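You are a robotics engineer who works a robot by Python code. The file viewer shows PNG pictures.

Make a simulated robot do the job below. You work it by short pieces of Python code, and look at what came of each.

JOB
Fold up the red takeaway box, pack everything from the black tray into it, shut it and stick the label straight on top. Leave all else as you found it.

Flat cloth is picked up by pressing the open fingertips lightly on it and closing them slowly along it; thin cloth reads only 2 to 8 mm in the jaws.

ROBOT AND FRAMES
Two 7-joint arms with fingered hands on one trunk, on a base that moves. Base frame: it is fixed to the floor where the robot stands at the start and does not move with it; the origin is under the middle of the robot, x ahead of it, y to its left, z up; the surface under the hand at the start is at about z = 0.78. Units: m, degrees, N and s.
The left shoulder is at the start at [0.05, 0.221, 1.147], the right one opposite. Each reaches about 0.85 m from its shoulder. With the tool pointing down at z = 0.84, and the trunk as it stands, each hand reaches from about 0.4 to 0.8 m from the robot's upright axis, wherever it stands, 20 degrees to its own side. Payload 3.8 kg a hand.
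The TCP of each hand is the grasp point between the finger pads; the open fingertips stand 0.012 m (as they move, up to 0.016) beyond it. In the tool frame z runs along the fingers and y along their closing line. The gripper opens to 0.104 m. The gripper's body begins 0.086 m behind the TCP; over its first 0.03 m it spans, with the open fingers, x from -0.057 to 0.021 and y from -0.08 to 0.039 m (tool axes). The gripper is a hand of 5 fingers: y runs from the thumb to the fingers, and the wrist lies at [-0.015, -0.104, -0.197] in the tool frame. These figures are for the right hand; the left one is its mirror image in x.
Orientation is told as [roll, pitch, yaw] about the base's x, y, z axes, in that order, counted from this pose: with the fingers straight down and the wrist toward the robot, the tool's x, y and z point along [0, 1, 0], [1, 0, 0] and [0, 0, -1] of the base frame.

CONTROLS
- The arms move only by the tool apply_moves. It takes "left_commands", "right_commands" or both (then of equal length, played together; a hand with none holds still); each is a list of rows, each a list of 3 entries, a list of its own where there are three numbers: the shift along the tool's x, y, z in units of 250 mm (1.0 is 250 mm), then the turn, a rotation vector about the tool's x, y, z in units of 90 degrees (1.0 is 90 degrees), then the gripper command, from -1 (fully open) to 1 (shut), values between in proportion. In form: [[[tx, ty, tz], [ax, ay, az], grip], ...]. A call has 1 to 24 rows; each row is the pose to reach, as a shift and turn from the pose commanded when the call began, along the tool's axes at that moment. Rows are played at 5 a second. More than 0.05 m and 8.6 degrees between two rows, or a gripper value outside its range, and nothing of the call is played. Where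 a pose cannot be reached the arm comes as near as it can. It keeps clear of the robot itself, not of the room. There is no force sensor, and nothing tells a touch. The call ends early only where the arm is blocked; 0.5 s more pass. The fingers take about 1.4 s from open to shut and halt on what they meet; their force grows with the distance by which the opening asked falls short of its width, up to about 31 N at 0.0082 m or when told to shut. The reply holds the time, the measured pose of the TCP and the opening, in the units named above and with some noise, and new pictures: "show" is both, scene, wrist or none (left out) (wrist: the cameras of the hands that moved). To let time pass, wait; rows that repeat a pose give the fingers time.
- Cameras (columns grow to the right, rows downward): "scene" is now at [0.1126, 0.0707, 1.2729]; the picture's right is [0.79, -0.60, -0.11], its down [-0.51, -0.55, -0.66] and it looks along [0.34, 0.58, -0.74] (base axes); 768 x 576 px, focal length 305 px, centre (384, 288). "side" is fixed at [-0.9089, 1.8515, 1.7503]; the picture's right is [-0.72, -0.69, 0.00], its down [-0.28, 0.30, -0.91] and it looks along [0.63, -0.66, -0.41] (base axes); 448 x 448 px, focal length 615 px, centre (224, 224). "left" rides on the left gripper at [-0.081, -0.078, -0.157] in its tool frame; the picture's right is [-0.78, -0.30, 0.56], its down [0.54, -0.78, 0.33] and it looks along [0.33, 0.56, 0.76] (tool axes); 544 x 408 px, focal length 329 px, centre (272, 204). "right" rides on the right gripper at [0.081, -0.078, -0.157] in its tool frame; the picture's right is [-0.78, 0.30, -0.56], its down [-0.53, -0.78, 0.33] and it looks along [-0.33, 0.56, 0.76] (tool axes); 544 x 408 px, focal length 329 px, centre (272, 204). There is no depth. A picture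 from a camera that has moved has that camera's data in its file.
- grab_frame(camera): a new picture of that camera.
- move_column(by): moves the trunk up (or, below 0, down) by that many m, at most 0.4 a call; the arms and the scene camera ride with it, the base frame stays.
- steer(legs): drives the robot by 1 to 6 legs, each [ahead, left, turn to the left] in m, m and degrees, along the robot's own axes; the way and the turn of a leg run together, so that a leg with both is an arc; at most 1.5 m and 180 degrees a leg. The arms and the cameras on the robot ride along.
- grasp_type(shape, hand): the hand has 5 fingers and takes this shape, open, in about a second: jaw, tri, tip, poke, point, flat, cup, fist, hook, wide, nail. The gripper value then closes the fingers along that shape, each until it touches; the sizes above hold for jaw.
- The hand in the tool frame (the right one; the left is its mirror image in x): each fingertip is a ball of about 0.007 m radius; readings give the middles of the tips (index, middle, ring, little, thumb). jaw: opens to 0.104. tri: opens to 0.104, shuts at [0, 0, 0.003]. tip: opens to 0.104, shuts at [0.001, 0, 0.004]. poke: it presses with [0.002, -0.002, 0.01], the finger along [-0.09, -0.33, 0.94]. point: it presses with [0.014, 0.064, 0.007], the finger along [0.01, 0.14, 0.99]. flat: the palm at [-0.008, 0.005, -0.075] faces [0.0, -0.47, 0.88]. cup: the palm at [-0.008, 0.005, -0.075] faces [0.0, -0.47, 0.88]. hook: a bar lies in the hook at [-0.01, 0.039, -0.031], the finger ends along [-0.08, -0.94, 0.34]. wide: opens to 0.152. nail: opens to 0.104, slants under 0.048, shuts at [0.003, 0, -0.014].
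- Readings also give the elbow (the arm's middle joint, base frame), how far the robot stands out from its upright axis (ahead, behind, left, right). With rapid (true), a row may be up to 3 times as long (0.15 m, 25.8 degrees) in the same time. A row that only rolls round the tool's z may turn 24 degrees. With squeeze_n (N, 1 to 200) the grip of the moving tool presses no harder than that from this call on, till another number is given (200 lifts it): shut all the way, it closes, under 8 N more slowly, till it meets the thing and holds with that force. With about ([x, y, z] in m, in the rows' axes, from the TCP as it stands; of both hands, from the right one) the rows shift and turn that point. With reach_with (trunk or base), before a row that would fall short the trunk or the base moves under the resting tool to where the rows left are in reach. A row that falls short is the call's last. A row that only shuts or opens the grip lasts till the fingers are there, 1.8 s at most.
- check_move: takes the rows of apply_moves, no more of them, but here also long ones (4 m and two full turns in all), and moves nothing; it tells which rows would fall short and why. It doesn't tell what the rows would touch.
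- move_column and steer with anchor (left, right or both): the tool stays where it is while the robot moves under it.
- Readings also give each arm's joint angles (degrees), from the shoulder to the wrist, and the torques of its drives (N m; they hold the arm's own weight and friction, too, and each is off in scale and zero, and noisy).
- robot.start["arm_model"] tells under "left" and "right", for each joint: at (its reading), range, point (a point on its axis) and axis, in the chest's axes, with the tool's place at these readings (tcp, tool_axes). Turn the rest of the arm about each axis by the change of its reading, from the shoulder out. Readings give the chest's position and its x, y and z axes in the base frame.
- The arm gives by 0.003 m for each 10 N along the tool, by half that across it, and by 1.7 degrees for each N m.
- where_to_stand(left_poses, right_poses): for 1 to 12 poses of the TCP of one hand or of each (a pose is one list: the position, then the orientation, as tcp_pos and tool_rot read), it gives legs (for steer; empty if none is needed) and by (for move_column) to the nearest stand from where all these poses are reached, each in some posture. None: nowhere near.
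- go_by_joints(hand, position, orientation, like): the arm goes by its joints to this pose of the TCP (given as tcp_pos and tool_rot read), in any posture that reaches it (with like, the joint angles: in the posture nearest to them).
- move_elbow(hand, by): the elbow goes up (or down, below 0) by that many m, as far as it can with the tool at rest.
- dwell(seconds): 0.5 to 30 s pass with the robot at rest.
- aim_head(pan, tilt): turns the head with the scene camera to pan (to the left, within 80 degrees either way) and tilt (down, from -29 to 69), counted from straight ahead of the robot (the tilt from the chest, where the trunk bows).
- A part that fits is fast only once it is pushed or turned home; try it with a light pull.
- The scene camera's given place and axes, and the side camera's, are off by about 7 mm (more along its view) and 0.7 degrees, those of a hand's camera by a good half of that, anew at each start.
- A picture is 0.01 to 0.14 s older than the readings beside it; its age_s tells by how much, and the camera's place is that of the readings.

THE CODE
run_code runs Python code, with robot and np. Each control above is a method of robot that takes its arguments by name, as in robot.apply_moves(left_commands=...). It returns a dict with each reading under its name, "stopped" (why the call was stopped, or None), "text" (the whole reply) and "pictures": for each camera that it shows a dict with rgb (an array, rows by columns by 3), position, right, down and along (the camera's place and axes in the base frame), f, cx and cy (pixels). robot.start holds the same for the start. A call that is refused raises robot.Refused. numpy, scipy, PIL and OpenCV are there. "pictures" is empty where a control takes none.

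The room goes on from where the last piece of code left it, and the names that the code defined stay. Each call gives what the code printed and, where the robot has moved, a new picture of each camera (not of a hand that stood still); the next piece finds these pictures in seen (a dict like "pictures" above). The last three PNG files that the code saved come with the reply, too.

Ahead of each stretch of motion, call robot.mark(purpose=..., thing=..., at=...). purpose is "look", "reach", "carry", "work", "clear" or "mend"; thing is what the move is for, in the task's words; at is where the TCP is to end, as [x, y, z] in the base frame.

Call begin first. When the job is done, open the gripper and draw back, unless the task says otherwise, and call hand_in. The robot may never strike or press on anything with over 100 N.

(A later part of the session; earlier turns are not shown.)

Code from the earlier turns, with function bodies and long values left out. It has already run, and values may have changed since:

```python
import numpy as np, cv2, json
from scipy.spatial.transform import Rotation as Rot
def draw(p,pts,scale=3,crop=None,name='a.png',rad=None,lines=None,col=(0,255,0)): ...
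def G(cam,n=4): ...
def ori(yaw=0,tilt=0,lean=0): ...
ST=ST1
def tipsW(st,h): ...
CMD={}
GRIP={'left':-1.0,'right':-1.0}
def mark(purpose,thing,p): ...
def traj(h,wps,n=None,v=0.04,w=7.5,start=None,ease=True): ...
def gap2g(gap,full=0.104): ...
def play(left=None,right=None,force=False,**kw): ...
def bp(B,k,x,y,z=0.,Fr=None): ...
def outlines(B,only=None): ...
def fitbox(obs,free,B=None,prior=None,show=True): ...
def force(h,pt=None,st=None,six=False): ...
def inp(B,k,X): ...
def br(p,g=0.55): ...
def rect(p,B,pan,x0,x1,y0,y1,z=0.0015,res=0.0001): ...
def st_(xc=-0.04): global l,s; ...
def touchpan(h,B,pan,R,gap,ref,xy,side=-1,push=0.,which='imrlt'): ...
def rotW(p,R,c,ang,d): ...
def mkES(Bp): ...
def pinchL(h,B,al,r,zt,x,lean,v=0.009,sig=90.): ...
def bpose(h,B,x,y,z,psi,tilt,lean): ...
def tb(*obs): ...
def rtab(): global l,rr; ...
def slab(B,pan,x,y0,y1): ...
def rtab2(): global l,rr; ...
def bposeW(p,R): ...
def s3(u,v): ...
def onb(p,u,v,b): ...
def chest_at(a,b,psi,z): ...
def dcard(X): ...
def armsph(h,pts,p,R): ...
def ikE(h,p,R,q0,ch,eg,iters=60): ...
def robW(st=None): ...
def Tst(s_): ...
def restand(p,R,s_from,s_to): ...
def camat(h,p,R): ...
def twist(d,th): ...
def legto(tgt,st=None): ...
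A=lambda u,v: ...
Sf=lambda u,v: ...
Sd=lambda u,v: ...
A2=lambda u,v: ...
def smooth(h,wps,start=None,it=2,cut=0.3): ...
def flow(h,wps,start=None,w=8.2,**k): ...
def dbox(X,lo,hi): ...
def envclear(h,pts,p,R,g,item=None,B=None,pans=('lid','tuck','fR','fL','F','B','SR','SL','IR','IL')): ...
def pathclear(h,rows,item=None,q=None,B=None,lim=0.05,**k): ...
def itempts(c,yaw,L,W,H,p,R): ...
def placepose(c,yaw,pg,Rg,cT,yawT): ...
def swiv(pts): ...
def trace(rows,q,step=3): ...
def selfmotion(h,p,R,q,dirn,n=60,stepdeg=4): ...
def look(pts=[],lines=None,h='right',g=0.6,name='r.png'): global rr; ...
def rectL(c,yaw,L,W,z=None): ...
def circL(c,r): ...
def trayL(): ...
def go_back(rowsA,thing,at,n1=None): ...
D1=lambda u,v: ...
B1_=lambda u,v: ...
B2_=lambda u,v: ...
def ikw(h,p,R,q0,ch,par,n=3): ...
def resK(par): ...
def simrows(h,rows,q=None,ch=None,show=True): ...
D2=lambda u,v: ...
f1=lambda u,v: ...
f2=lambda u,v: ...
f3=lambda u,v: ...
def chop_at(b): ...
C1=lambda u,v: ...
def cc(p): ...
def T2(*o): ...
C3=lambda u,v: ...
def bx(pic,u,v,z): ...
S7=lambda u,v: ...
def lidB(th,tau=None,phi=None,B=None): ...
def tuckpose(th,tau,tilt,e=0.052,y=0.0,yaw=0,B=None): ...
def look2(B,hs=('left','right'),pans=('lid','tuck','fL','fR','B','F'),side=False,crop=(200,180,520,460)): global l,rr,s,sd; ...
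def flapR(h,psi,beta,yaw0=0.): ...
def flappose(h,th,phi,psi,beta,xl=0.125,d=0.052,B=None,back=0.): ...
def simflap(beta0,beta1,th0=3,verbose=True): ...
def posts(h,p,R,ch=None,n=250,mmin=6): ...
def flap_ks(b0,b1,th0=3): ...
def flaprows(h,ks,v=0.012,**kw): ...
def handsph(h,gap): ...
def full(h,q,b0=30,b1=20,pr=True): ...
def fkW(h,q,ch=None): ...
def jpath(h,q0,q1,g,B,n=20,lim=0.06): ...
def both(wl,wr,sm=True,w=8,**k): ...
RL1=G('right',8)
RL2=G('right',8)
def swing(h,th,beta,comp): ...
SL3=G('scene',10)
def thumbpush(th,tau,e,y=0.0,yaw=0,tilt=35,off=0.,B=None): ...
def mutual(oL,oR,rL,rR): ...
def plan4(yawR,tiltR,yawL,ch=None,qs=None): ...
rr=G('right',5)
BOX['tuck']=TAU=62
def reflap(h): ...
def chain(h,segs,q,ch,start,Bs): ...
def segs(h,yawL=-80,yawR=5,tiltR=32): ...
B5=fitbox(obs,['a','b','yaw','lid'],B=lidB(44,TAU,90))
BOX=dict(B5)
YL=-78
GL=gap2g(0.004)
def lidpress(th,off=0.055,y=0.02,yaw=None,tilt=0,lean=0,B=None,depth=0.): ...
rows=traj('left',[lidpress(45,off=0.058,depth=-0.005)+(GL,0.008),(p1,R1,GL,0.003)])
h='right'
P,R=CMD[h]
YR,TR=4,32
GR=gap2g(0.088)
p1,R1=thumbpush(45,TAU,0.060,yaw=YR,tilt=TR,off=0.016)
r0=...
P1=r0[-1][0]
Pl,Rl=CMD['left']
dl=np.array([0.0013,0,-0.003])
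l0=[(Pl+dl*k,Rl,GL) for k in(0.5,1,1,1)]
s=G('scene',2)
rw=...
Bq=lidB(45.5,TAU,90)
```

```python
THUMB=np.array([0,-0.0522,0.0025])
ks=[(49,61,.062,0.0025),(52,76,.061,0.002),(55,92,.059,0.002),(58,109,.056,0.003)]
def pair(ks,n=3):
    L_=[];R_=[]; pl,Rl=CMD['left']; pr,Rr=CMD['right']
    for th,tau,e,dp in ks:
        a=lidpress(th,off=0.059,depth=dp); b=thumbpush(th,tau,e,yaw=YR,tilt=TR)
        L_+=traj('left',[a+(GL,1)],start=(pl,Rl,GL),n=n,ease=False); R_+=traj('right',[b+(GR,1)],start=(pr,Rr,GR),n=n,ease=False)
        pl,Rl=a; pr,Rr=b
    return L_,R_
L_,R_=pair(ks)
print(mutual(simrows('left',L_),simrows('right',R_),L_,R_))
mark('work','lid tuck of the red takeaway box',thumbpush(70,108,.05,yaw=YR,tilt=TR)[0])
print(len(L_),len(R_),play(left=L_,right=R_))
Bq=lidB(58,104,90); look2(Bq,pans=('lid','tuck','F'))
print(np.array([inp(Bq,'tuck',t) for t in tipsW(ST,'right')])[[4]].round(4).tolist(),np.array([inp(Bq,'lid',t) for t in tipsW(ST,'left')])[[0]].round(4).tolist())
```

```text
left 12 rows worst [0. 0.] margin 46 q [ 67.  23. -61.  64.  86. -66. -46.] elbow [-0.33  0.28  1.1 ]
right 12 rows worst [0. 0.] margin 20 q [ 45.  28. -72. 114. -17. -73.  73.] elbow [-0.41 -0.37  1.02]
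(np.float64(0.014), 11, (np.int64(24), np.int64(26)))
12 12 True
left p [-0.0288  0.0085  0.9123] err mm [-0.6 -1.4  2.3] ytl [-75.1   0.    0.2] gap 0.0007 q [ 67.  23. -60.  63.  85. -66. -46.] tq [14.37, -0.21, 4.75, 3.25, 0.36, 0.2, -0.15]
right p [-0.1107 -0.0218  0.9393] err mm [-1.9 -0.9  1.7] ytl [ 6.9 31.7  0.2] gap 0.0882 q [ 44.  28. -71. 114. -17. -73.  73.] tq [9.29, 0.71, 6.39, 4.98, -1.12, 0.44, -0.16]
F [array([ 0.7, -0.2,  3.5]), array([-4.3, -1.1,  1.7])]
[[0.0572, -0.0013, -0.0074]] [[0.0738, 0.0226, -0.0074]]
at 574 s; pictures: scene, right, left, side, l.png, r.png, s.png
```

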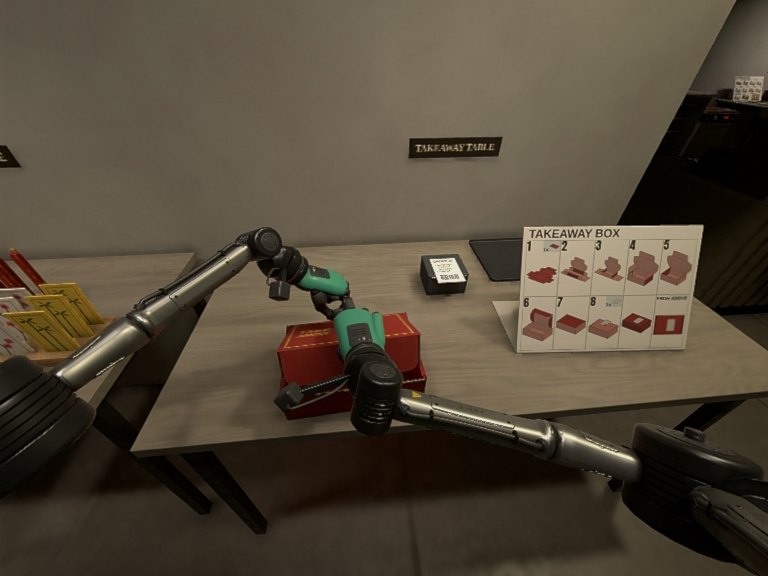

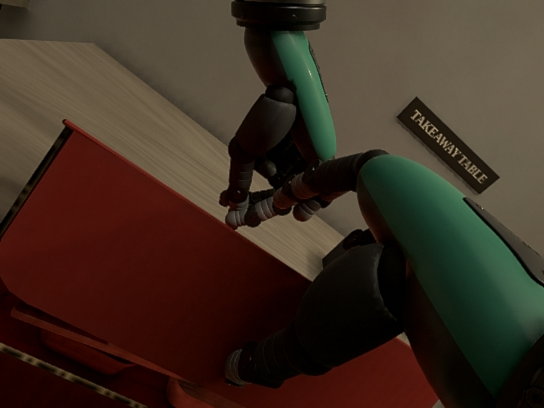

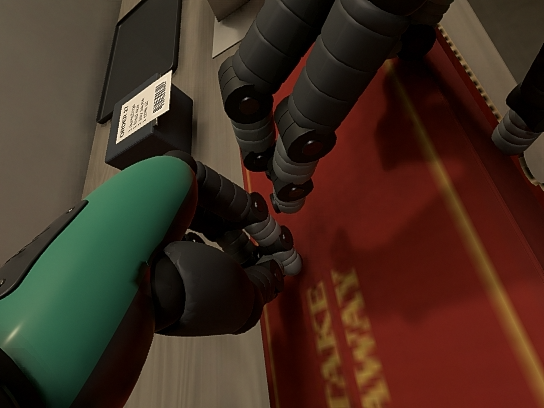

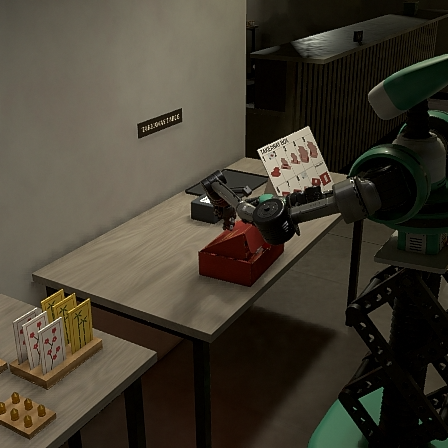

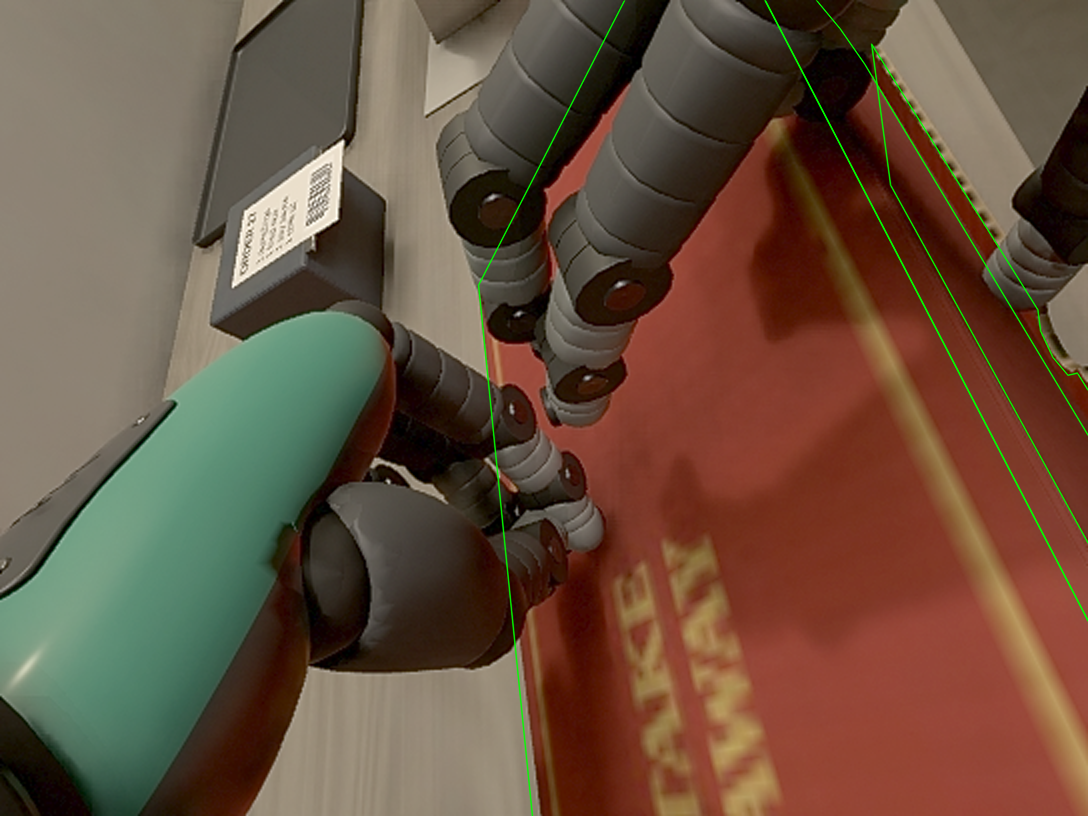

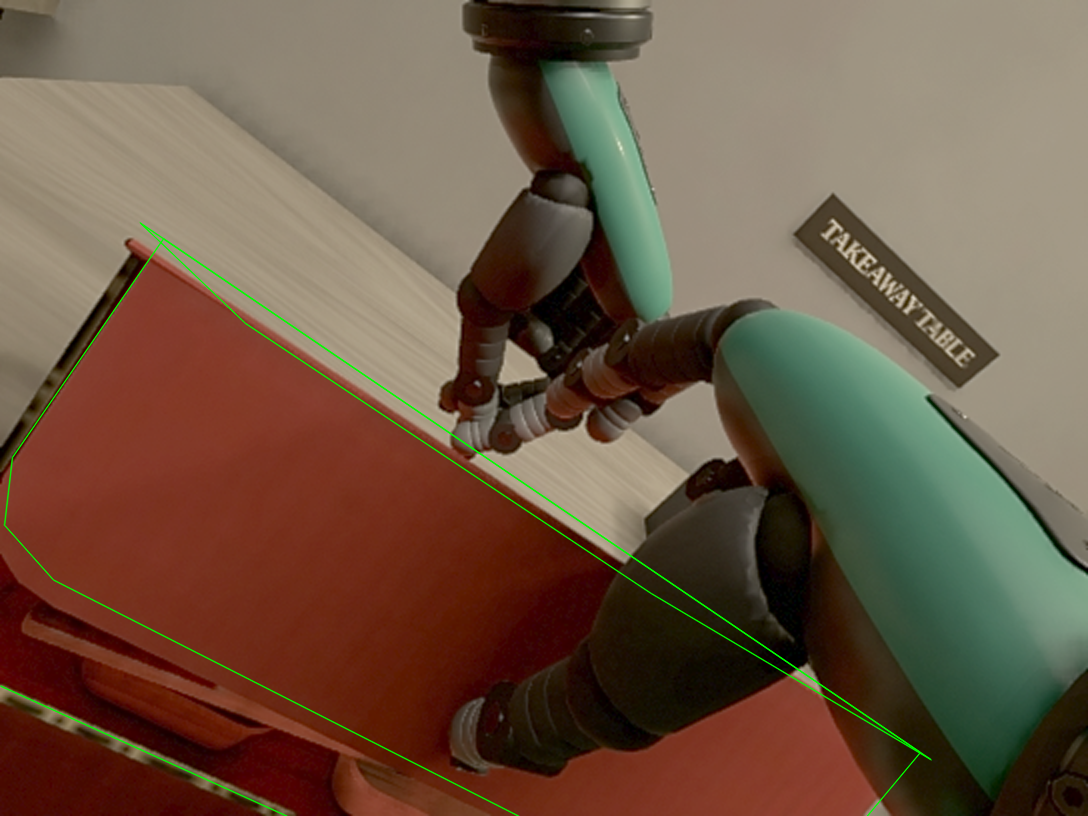

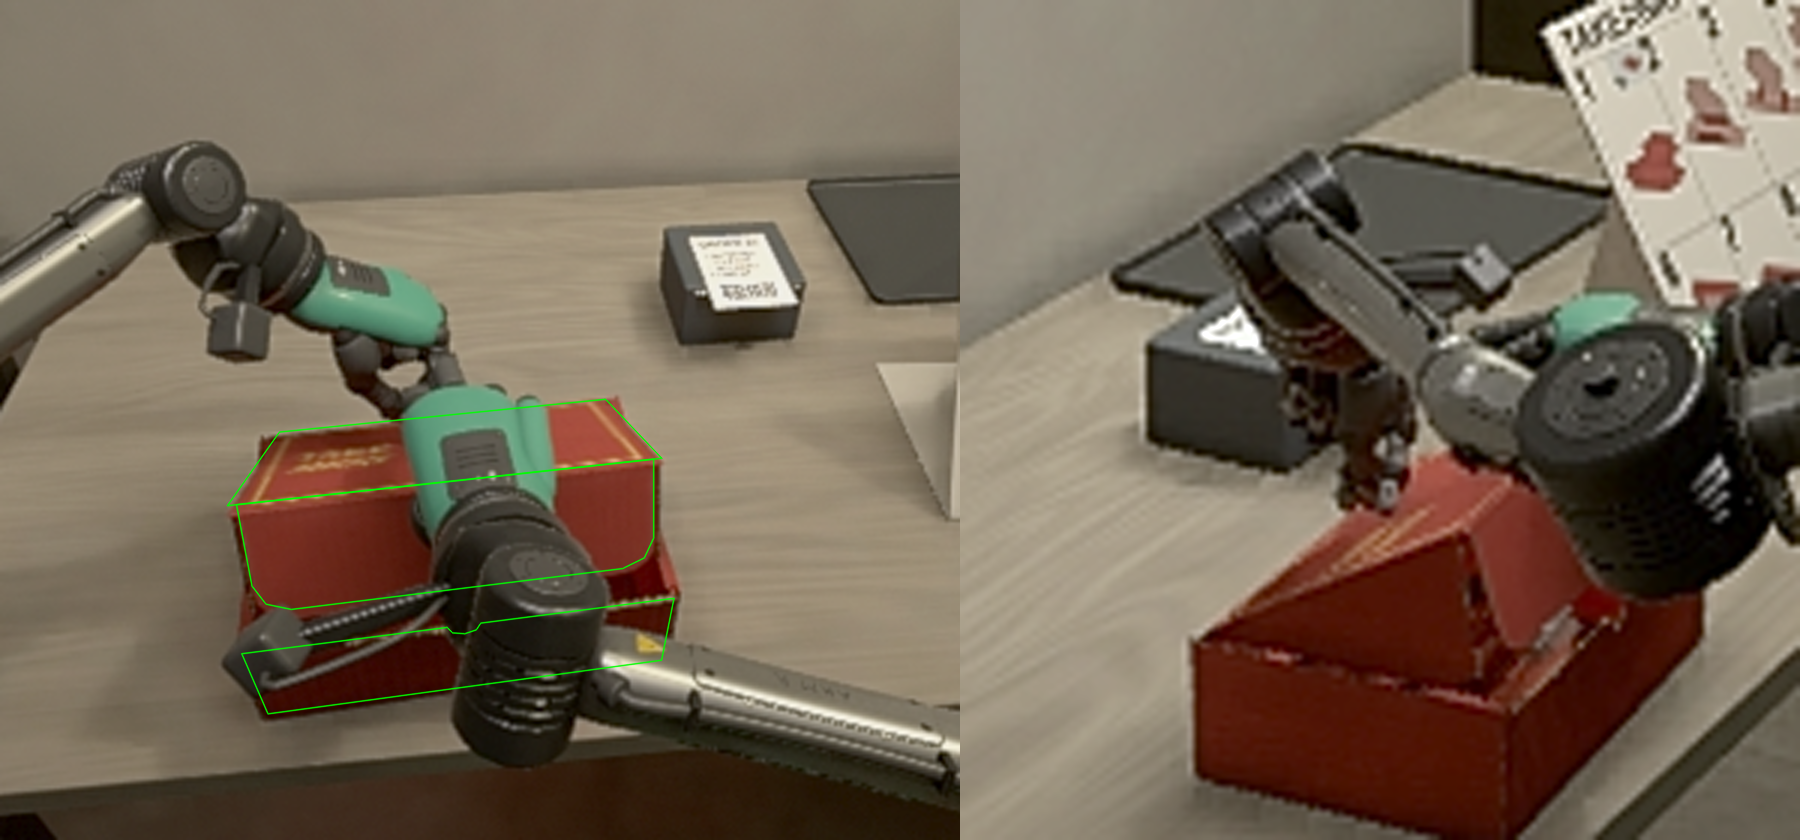

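```python
obs=[(rr,'lid',.181,.127,128/2,243/2),(rr,'tuck',.076,.102,48/2,598/2),(s,'lid',.181,.127,200+230/3,180+513/3),(s,'lid',.181,-.127,200+659/3,180+461/3)]
B6=fitbox(obs,['lid','tuck'],B=Bq); th=B6['lid']+B6['B']-90; print('theta',th)
print('tip',inp(B6,'base',bp(B6,'tuck',0.076,0,-0.0015)).round(4),'F top inner',inp(B6,'base',bp(B6,'F',-0.082,0.05,0.0015)).round(4),inp(B6,'tuck',tipsW(ST,'right')[4]).round(4))
def pair(ks,n=3):
    L_=[];R_=[]; pl,Rl=CMD['left']; pr,Rr=CMD['right']
    for th,tau,e,dp in ks:
        a=lidpress(th,off=0.059,depth=dp); b=thumbpush(th,tau,e,yaw=YR,tilt=TR)
        L_+=traj('left',[a+(GL,1)],start=(pl,Rl,GL),n=n,ease=False); R_+=traj('right',[b+(GR,1)],start=(pr,Rr,GR),n=n,ease=False)
        pl,Rl=a; pr,Rr=b
    return L_,R_
ks=[(64,109,.053,0.0025),(70,108,.050,0.0025)]
L_,R_=pair(ks)
print(mutual(simrows('left',L_),simrows('right',R_),L_,R_)); pathclear('right',R_,B=lidB(70,104,90),lim=0.02)
for t in (62,64,66,68,70): print(t,inp(B6,'base',bp(lidB(t,104),'tuck',0.076,0,-0.0015)).round(4))
```

```text
{'lid': 57.561, 'tuck': 104.0302} res 2.0 
theta 59.47611379491383
tip [-0.0897 -0.      0.1024] F top inner [-0.096   0.05    0.0819] [ 0.0524 -0.0013 -0.0077]
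left 6 rows worst [0. 0.] margin 45 q [ 65.  22. -61.  62.  85. -65. -48.] elbow [-0.33  0.27  1.1 ]
right 6 rows worst [0. 0.] margin 31 q [ 42.  28. -73. 111. -21. -70.  76.] elbow [-0.42 -0.37  1.01]
(np.float64(0.015), 0, (np.int64(24), np.int64(26)))
right 6 rows worst [0. 0.] margin 31 q [ 42.  28. -73. 111. -21. -70.  76.] elbow [-0.42 -0.37  1.01]
   wrist 0.39..0.40 max dq 1 {'lid': (0.009, 'r1', 5), 'tuck': (-0.006, 't0', 0), 'F': (0.01, 't0', 5)}
62 [-0.0904 -0.      0.0945]
64 [-0.0907 -0.      0.0883]
66 [-0.0908 -0.      0.082 ]
68 [-0.0907 -0.      0.0757]
70 [-0.0903  0.      0.0694]
at 574 s; pictures: none, as the robot has not moved
```

```python
print(len(L_),len(R_),play(left=L_,right=R_))
Bq=lidB(71,103,90); look2(Bq,pans=('lid','tuck','F'))
print(np.array([inp(Bq,'tuck',t) for t in tipsW(ST,'right')])[[4]].round(4).tolist(),np.array([inp(Bq,'lid',t) for t in tipsW(ST,'left')])[[0]].round(4).tolist())
```

```text
6 6 True
left p [-0.0276  0.0091  0.899 ] err mm [ 1.4 -0.7  3.4] ytl [-75.1  -0.    0.3] gap 0.0008 q [ 66.  22. -61.  62.  85. -65. -48.] tq [13.17, 0.43, 3.92, 3.45, 0.22, 0.1, -0.07]
right p [-0.117  -0.022   0.9057] err mm [-2.3 -0.8 -0.8] ytl [ 6.8 31.7  0.1] gap 0.0862 q [ 42.  28. -74. 112. -21. -70.  77.] tq [9.68, -0.57, 6.54, 5.74, -1.33, 0.45, -0.1]
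F [array([ 0.8, -0.1,  5.1]), array([-3.7, -1.3,  0.1])]
[[0.0478, -0.0007, -0.0051]] [[0.0649, 0.0248, -0.0126]]
at 575 s; pictures: scene, right, left, side, l.png, r.png, s.png
```

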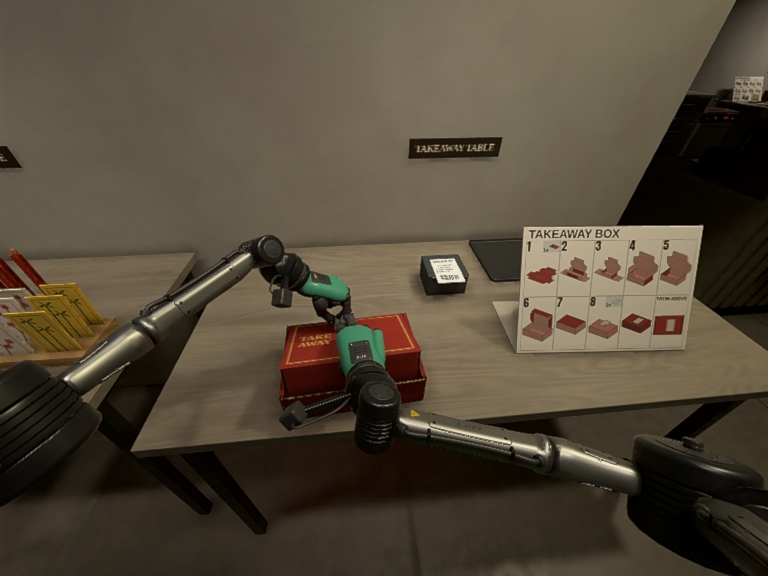

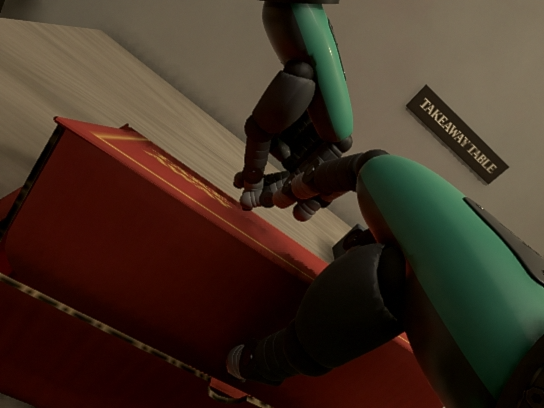

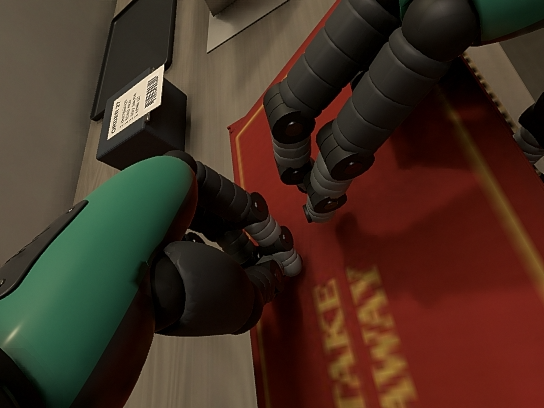

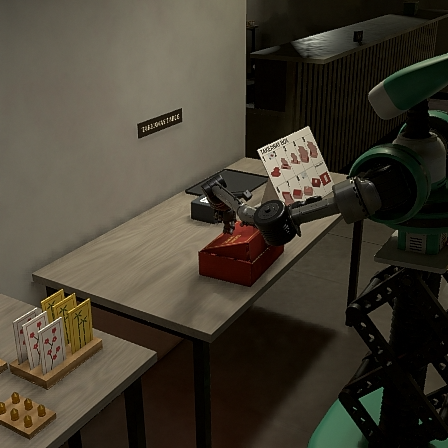

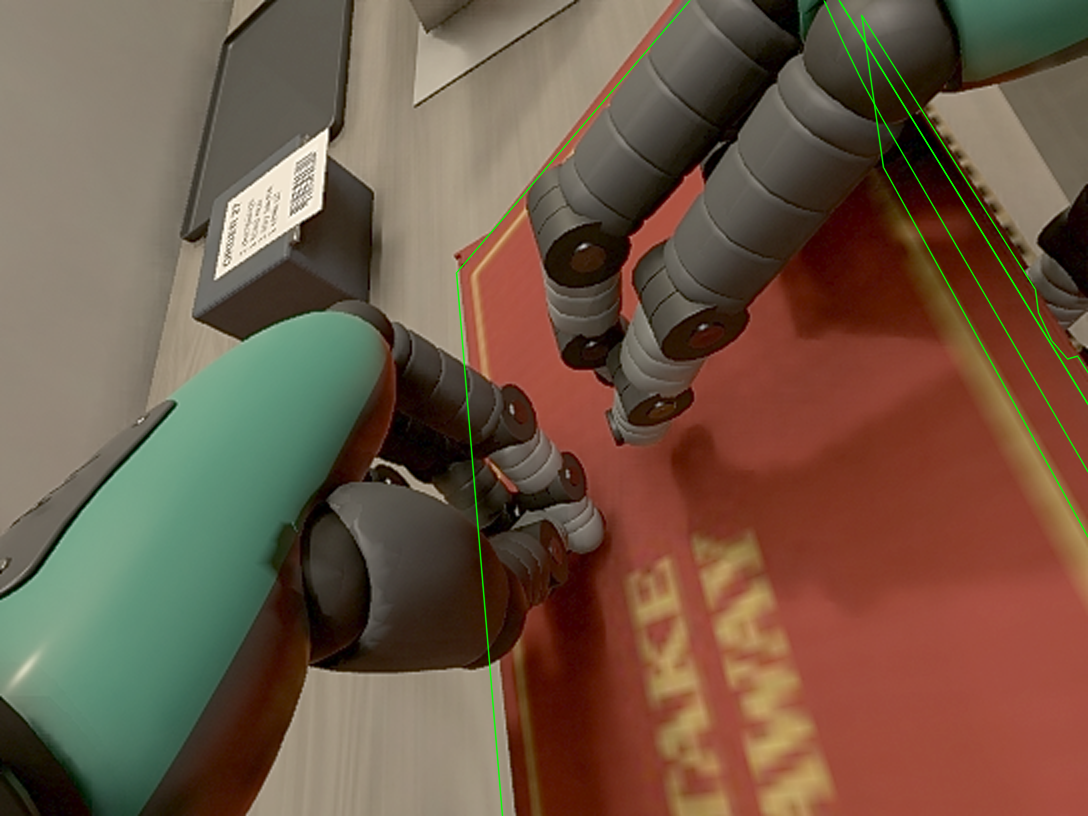

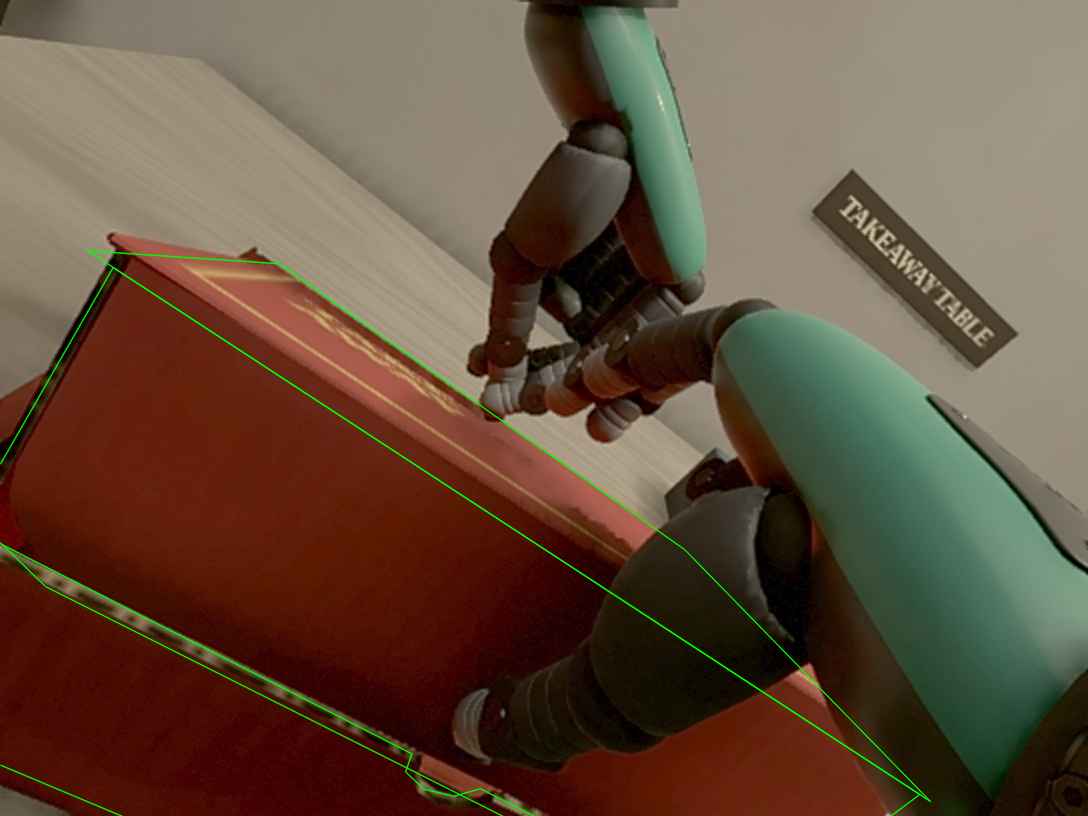

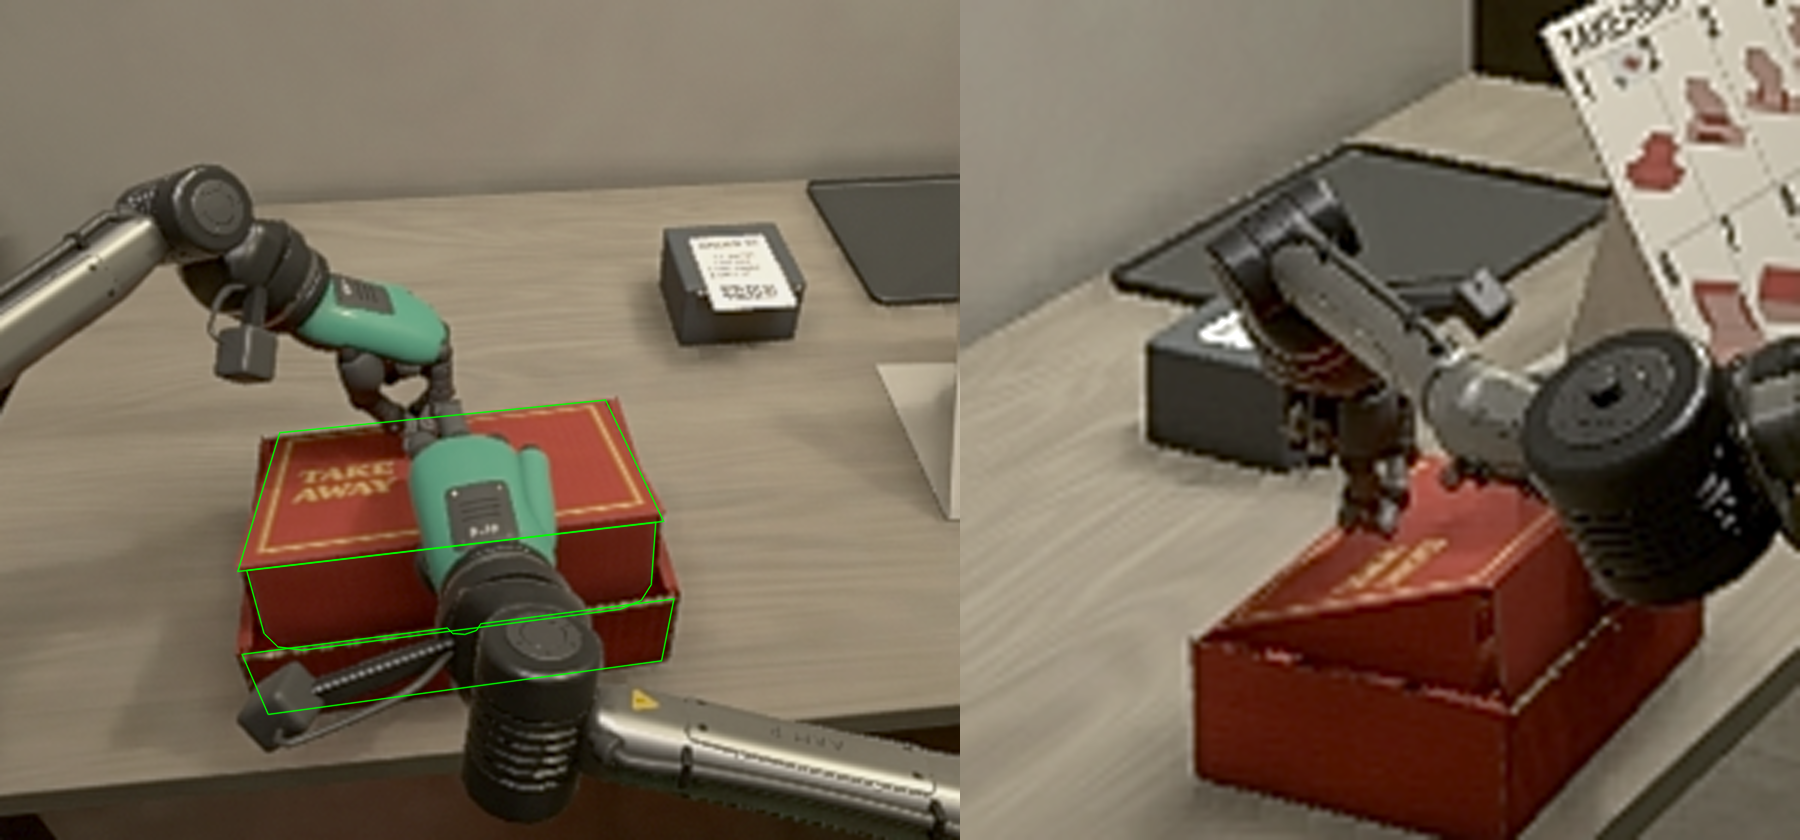

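```python
FING=np.array([0,0.050,0.0043])
def fingpress(th,r=0.152,y=0.0,yaw=YR,tilt=10,depth=0.,B=None):
    Bq=lidB(th,None,None,B); R=ori(Bq['yaw']+yaw,tilt,0)
    return bp(Bq,'lid',r,y,-0.0085+depth)-R@FING,R
def seg(h,wps):
    p,R=CMD[h]; g=GRIP[h]; out=[]
    for w_ in wps:
        n=w_[3]; out+=traj(h,[(w_[0],w_[1],w_[2],1)],start=(p,R,g),n=n,ease=False,w=8.4); p,R,g=out[-1]
    return out
P,R=CMD['right']; back=Rot.from_euler('z',BOX['yaw'],degrees=True).apply([-1,0,0])
R_=seg('right',[(P+back*0.008+[0,0,0.001],R,GR,2),(P+back*0.03+[0,0,0.008],ori(BOX['yaw']+YR,27,0),GR,2),fingpress(76,tilt=14,depth=-0.006)+(GR,3),fingpress(80,tilt=12,depth=0.002)+(GR,3),fingpress(86,depth=0.002)+(GR,3),fingpress(90.5,depth=0.003)+(GR,3)])
L_=seg('left',[lidpress(72,off=0.059,depth=0.003)+(GL,2),lidpress(75,off=0.059,depth=0.003)+(GL,2),lidpress(78,off=0.059,depth=0.003)+(GL,3),lidpress(79,off=0.059,depth=0.003)+(GL,3),lidpress(79,off=0.059,depth=0.003)+(GL,3),lidpress(79,off=0.059,depth=0.003)+(GL,3)])
print(mutual(simrows('left',L_),simrows('right',R_),L_,R_)); pathclear('right',R_[2:7],B=lidB(74,100,90),lim=0.03)
mark('work','lid of the red takeaway box',R_[-1][0])
print(len(L_),len(R_),play(left=L_,right=R_))
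Bq=lidB(90,90,90); look2(Bq,pans=('lid','F'))
print(np.array([inp(Bq,'base',t) for t in tipsW(ST,'right')])[[0,1,4]].round(4).tolist())
```

```text
left 16 rows worst [0. 0.] margin 45 q [ 64.  22. -61.  61.  85. -64. -49.] elbow [-0.33  0.27  1.09]
right 16 rows worst [0. 0.] margin 25 q [ 41.  28. -71. 115.   1. -80.  68.] elbow [-0.42 -0.37  1.01]
(np.float64(0.025), 0, (np.int64(23), np.int64(26)))
right 5 rows worst [0. 0.] margin 25 q [ 43.  29. -69. 119.   1. -83.  67.] elbow [-0.41 -0.37  1.02]
   wrist 0.37..0.38 max dq 5 {'lid': (0.002, 'm0', 4), 'tuck': (0.014, 't0', 0), 'F': (0.018, 't0', 0)}
16 16 True
left p [-0.0284  0.0087  0.8854] err mm [ 1.6 -1.   0.1] ytl [-75.1  -0.1   0.2] gap 0.0003 q [ 64.  22. -61.  62.  85. -64. -48.] tq [16.35, -0.09, 5.85, 3.82, 0.58, 0.48, -0.08]
right p [-0.1774 -0.0307  0.8653] err mm [0.8 0.2 1.1] ytl [ 7.2 10.2 -0.1] gap 0.0886 q [ 40.  29. -70. 116.   1. -80.  67.] tq [7.35, 0.55, 4.24, 5.79, -0.35, 0.22, -0.13]
F [array([ 0.3, -0.4, -0.1]), array([ 0.5, -0.5,  2.8])]
[[-0.0624, 0.0092, 0.0886], [-0.0594, -0.0081, 0.0888], [-0.1621, -0.0068, 0.0717]]
at 579 s; pictures: scene, right, left, side, l.png, r.png, s.png
```

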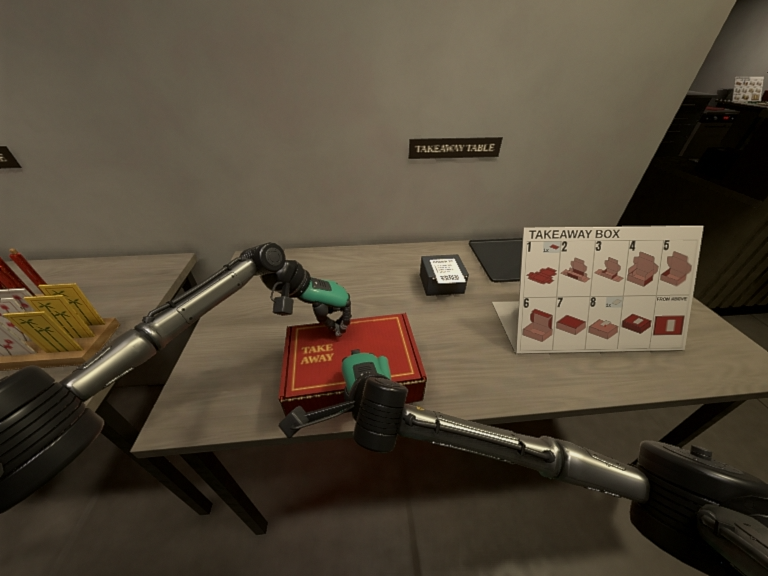

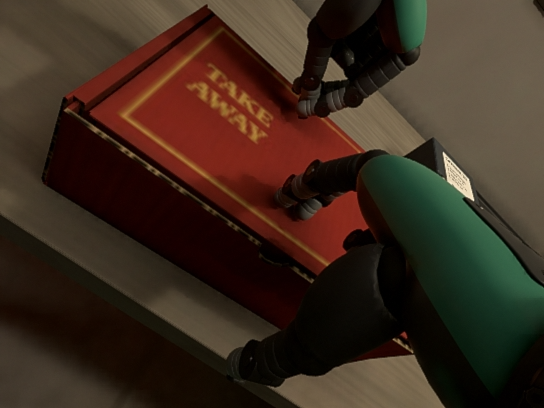

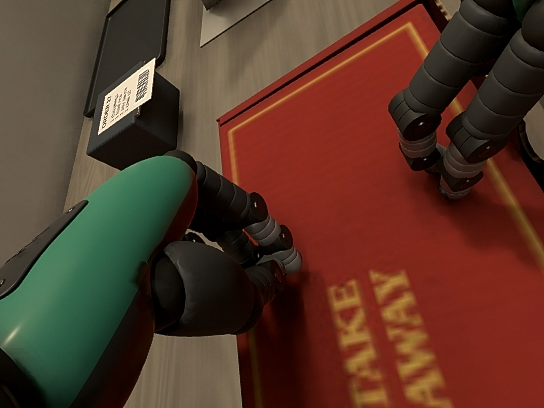

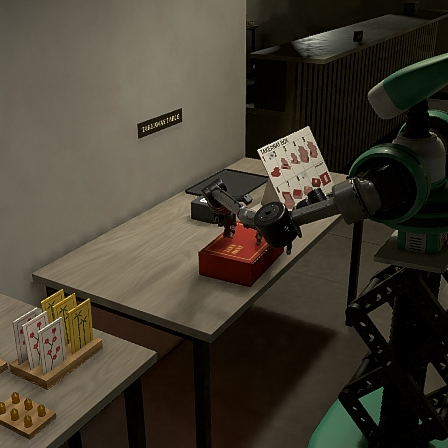

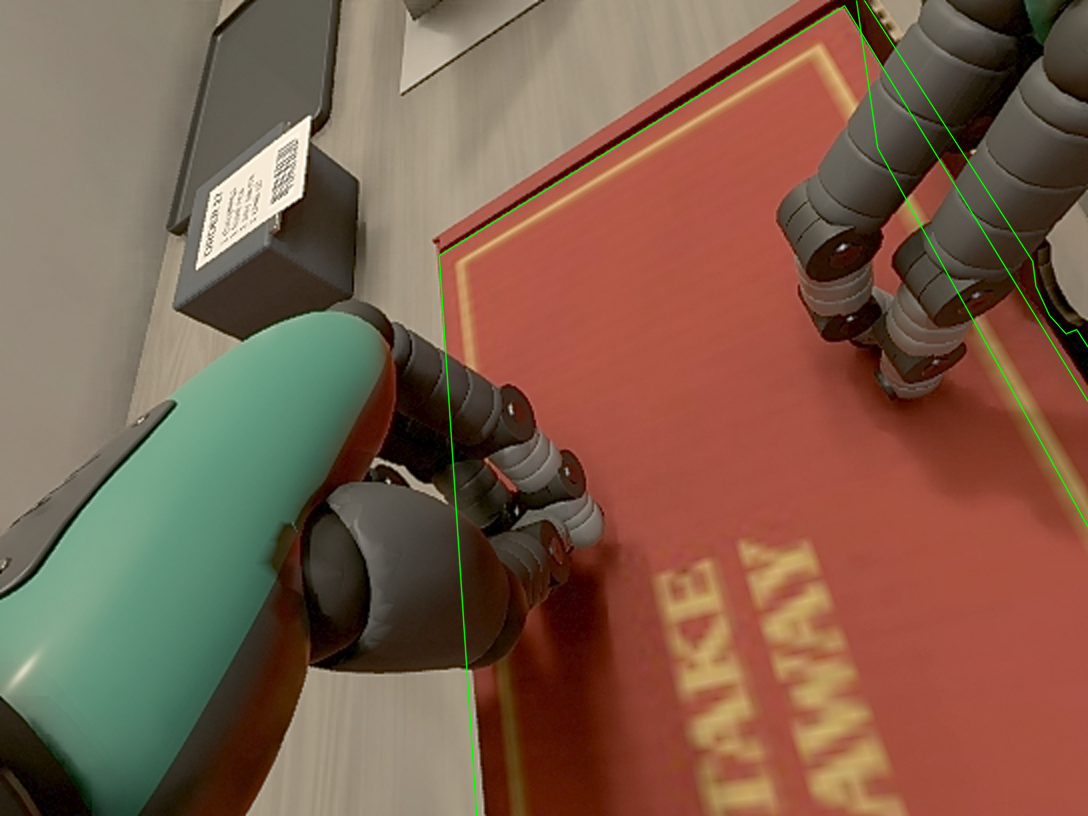

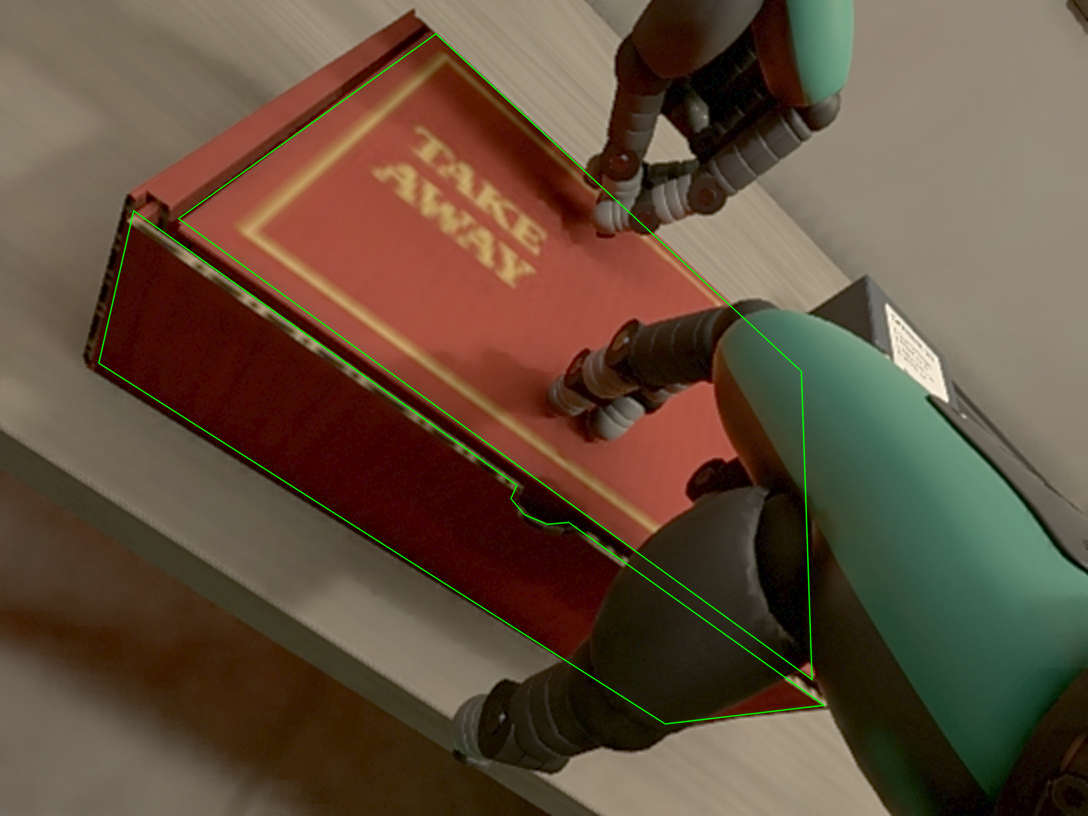

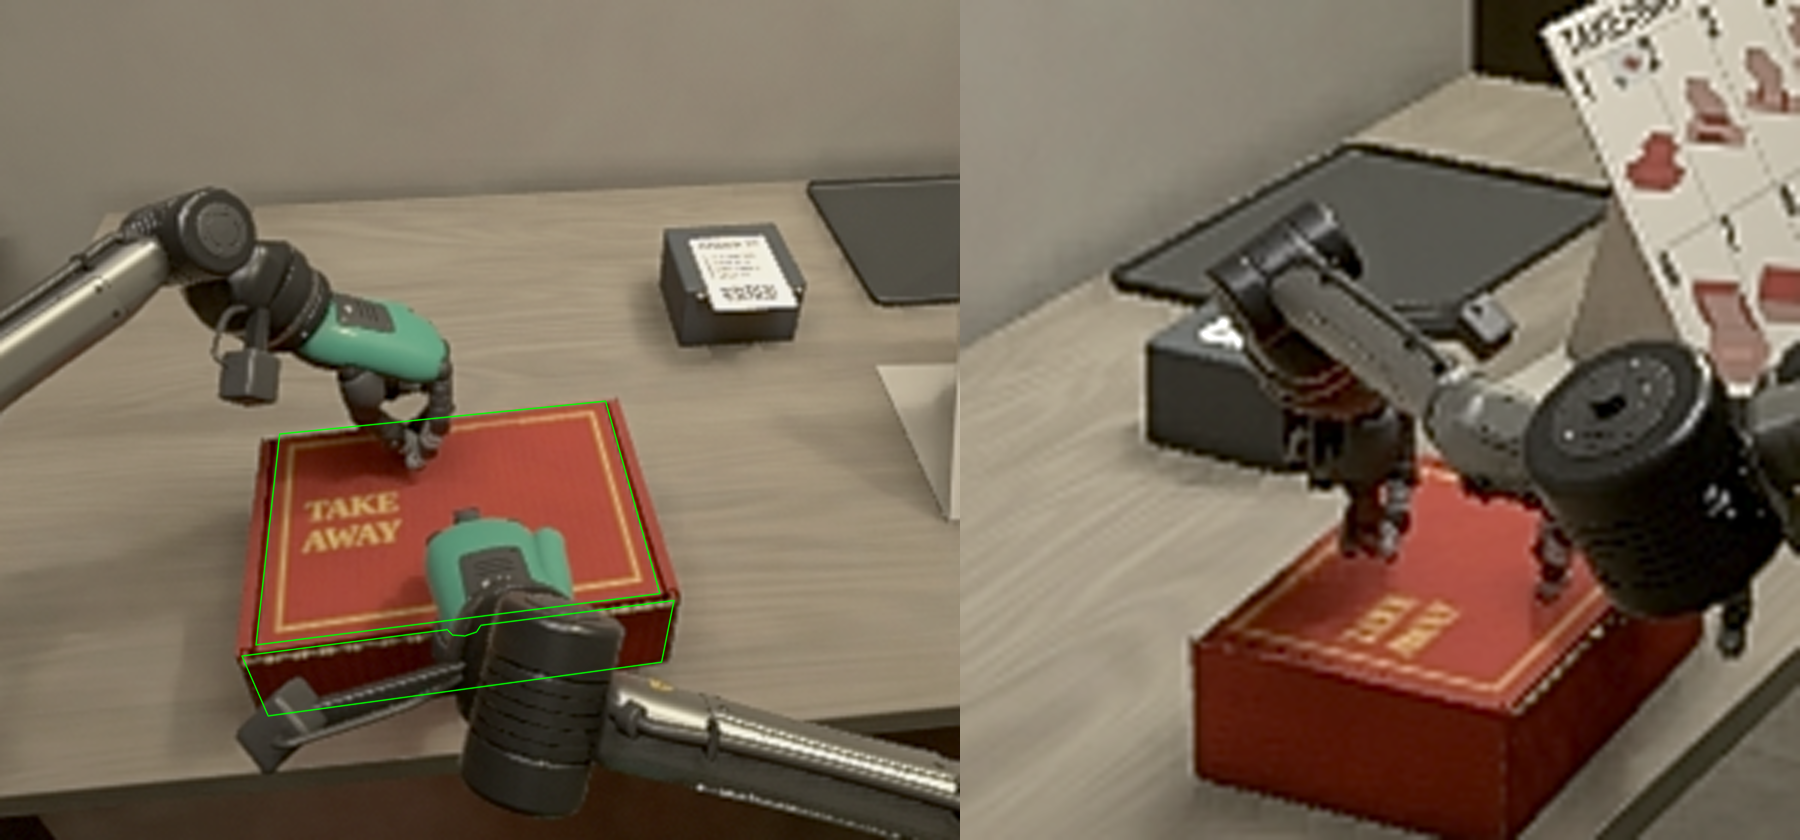

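```python
LL2=G('left',8)
draw(br(LL2,0.7),[],8,(80,50,190,180),'l.png')
draw(br(RL2,0.7),[],8,(175,135,295,245),'r.png')
draw(br(SL3,0.7),[],14,(417,259,481,317),'s.png')
print(np.round(LL2['position'],3),np.round(RL2['position'],3),np.round(RL1['position'],3),np.round(SL3['position'],3))
```

```text
[-0.125  0.06   1.042] [-0.139 -0.103  1.126] [-0.122 -0.149  1.131] [-0.433 -0.048  1.369]
at 579 s; pictures: l.png, r.png, s.png
```

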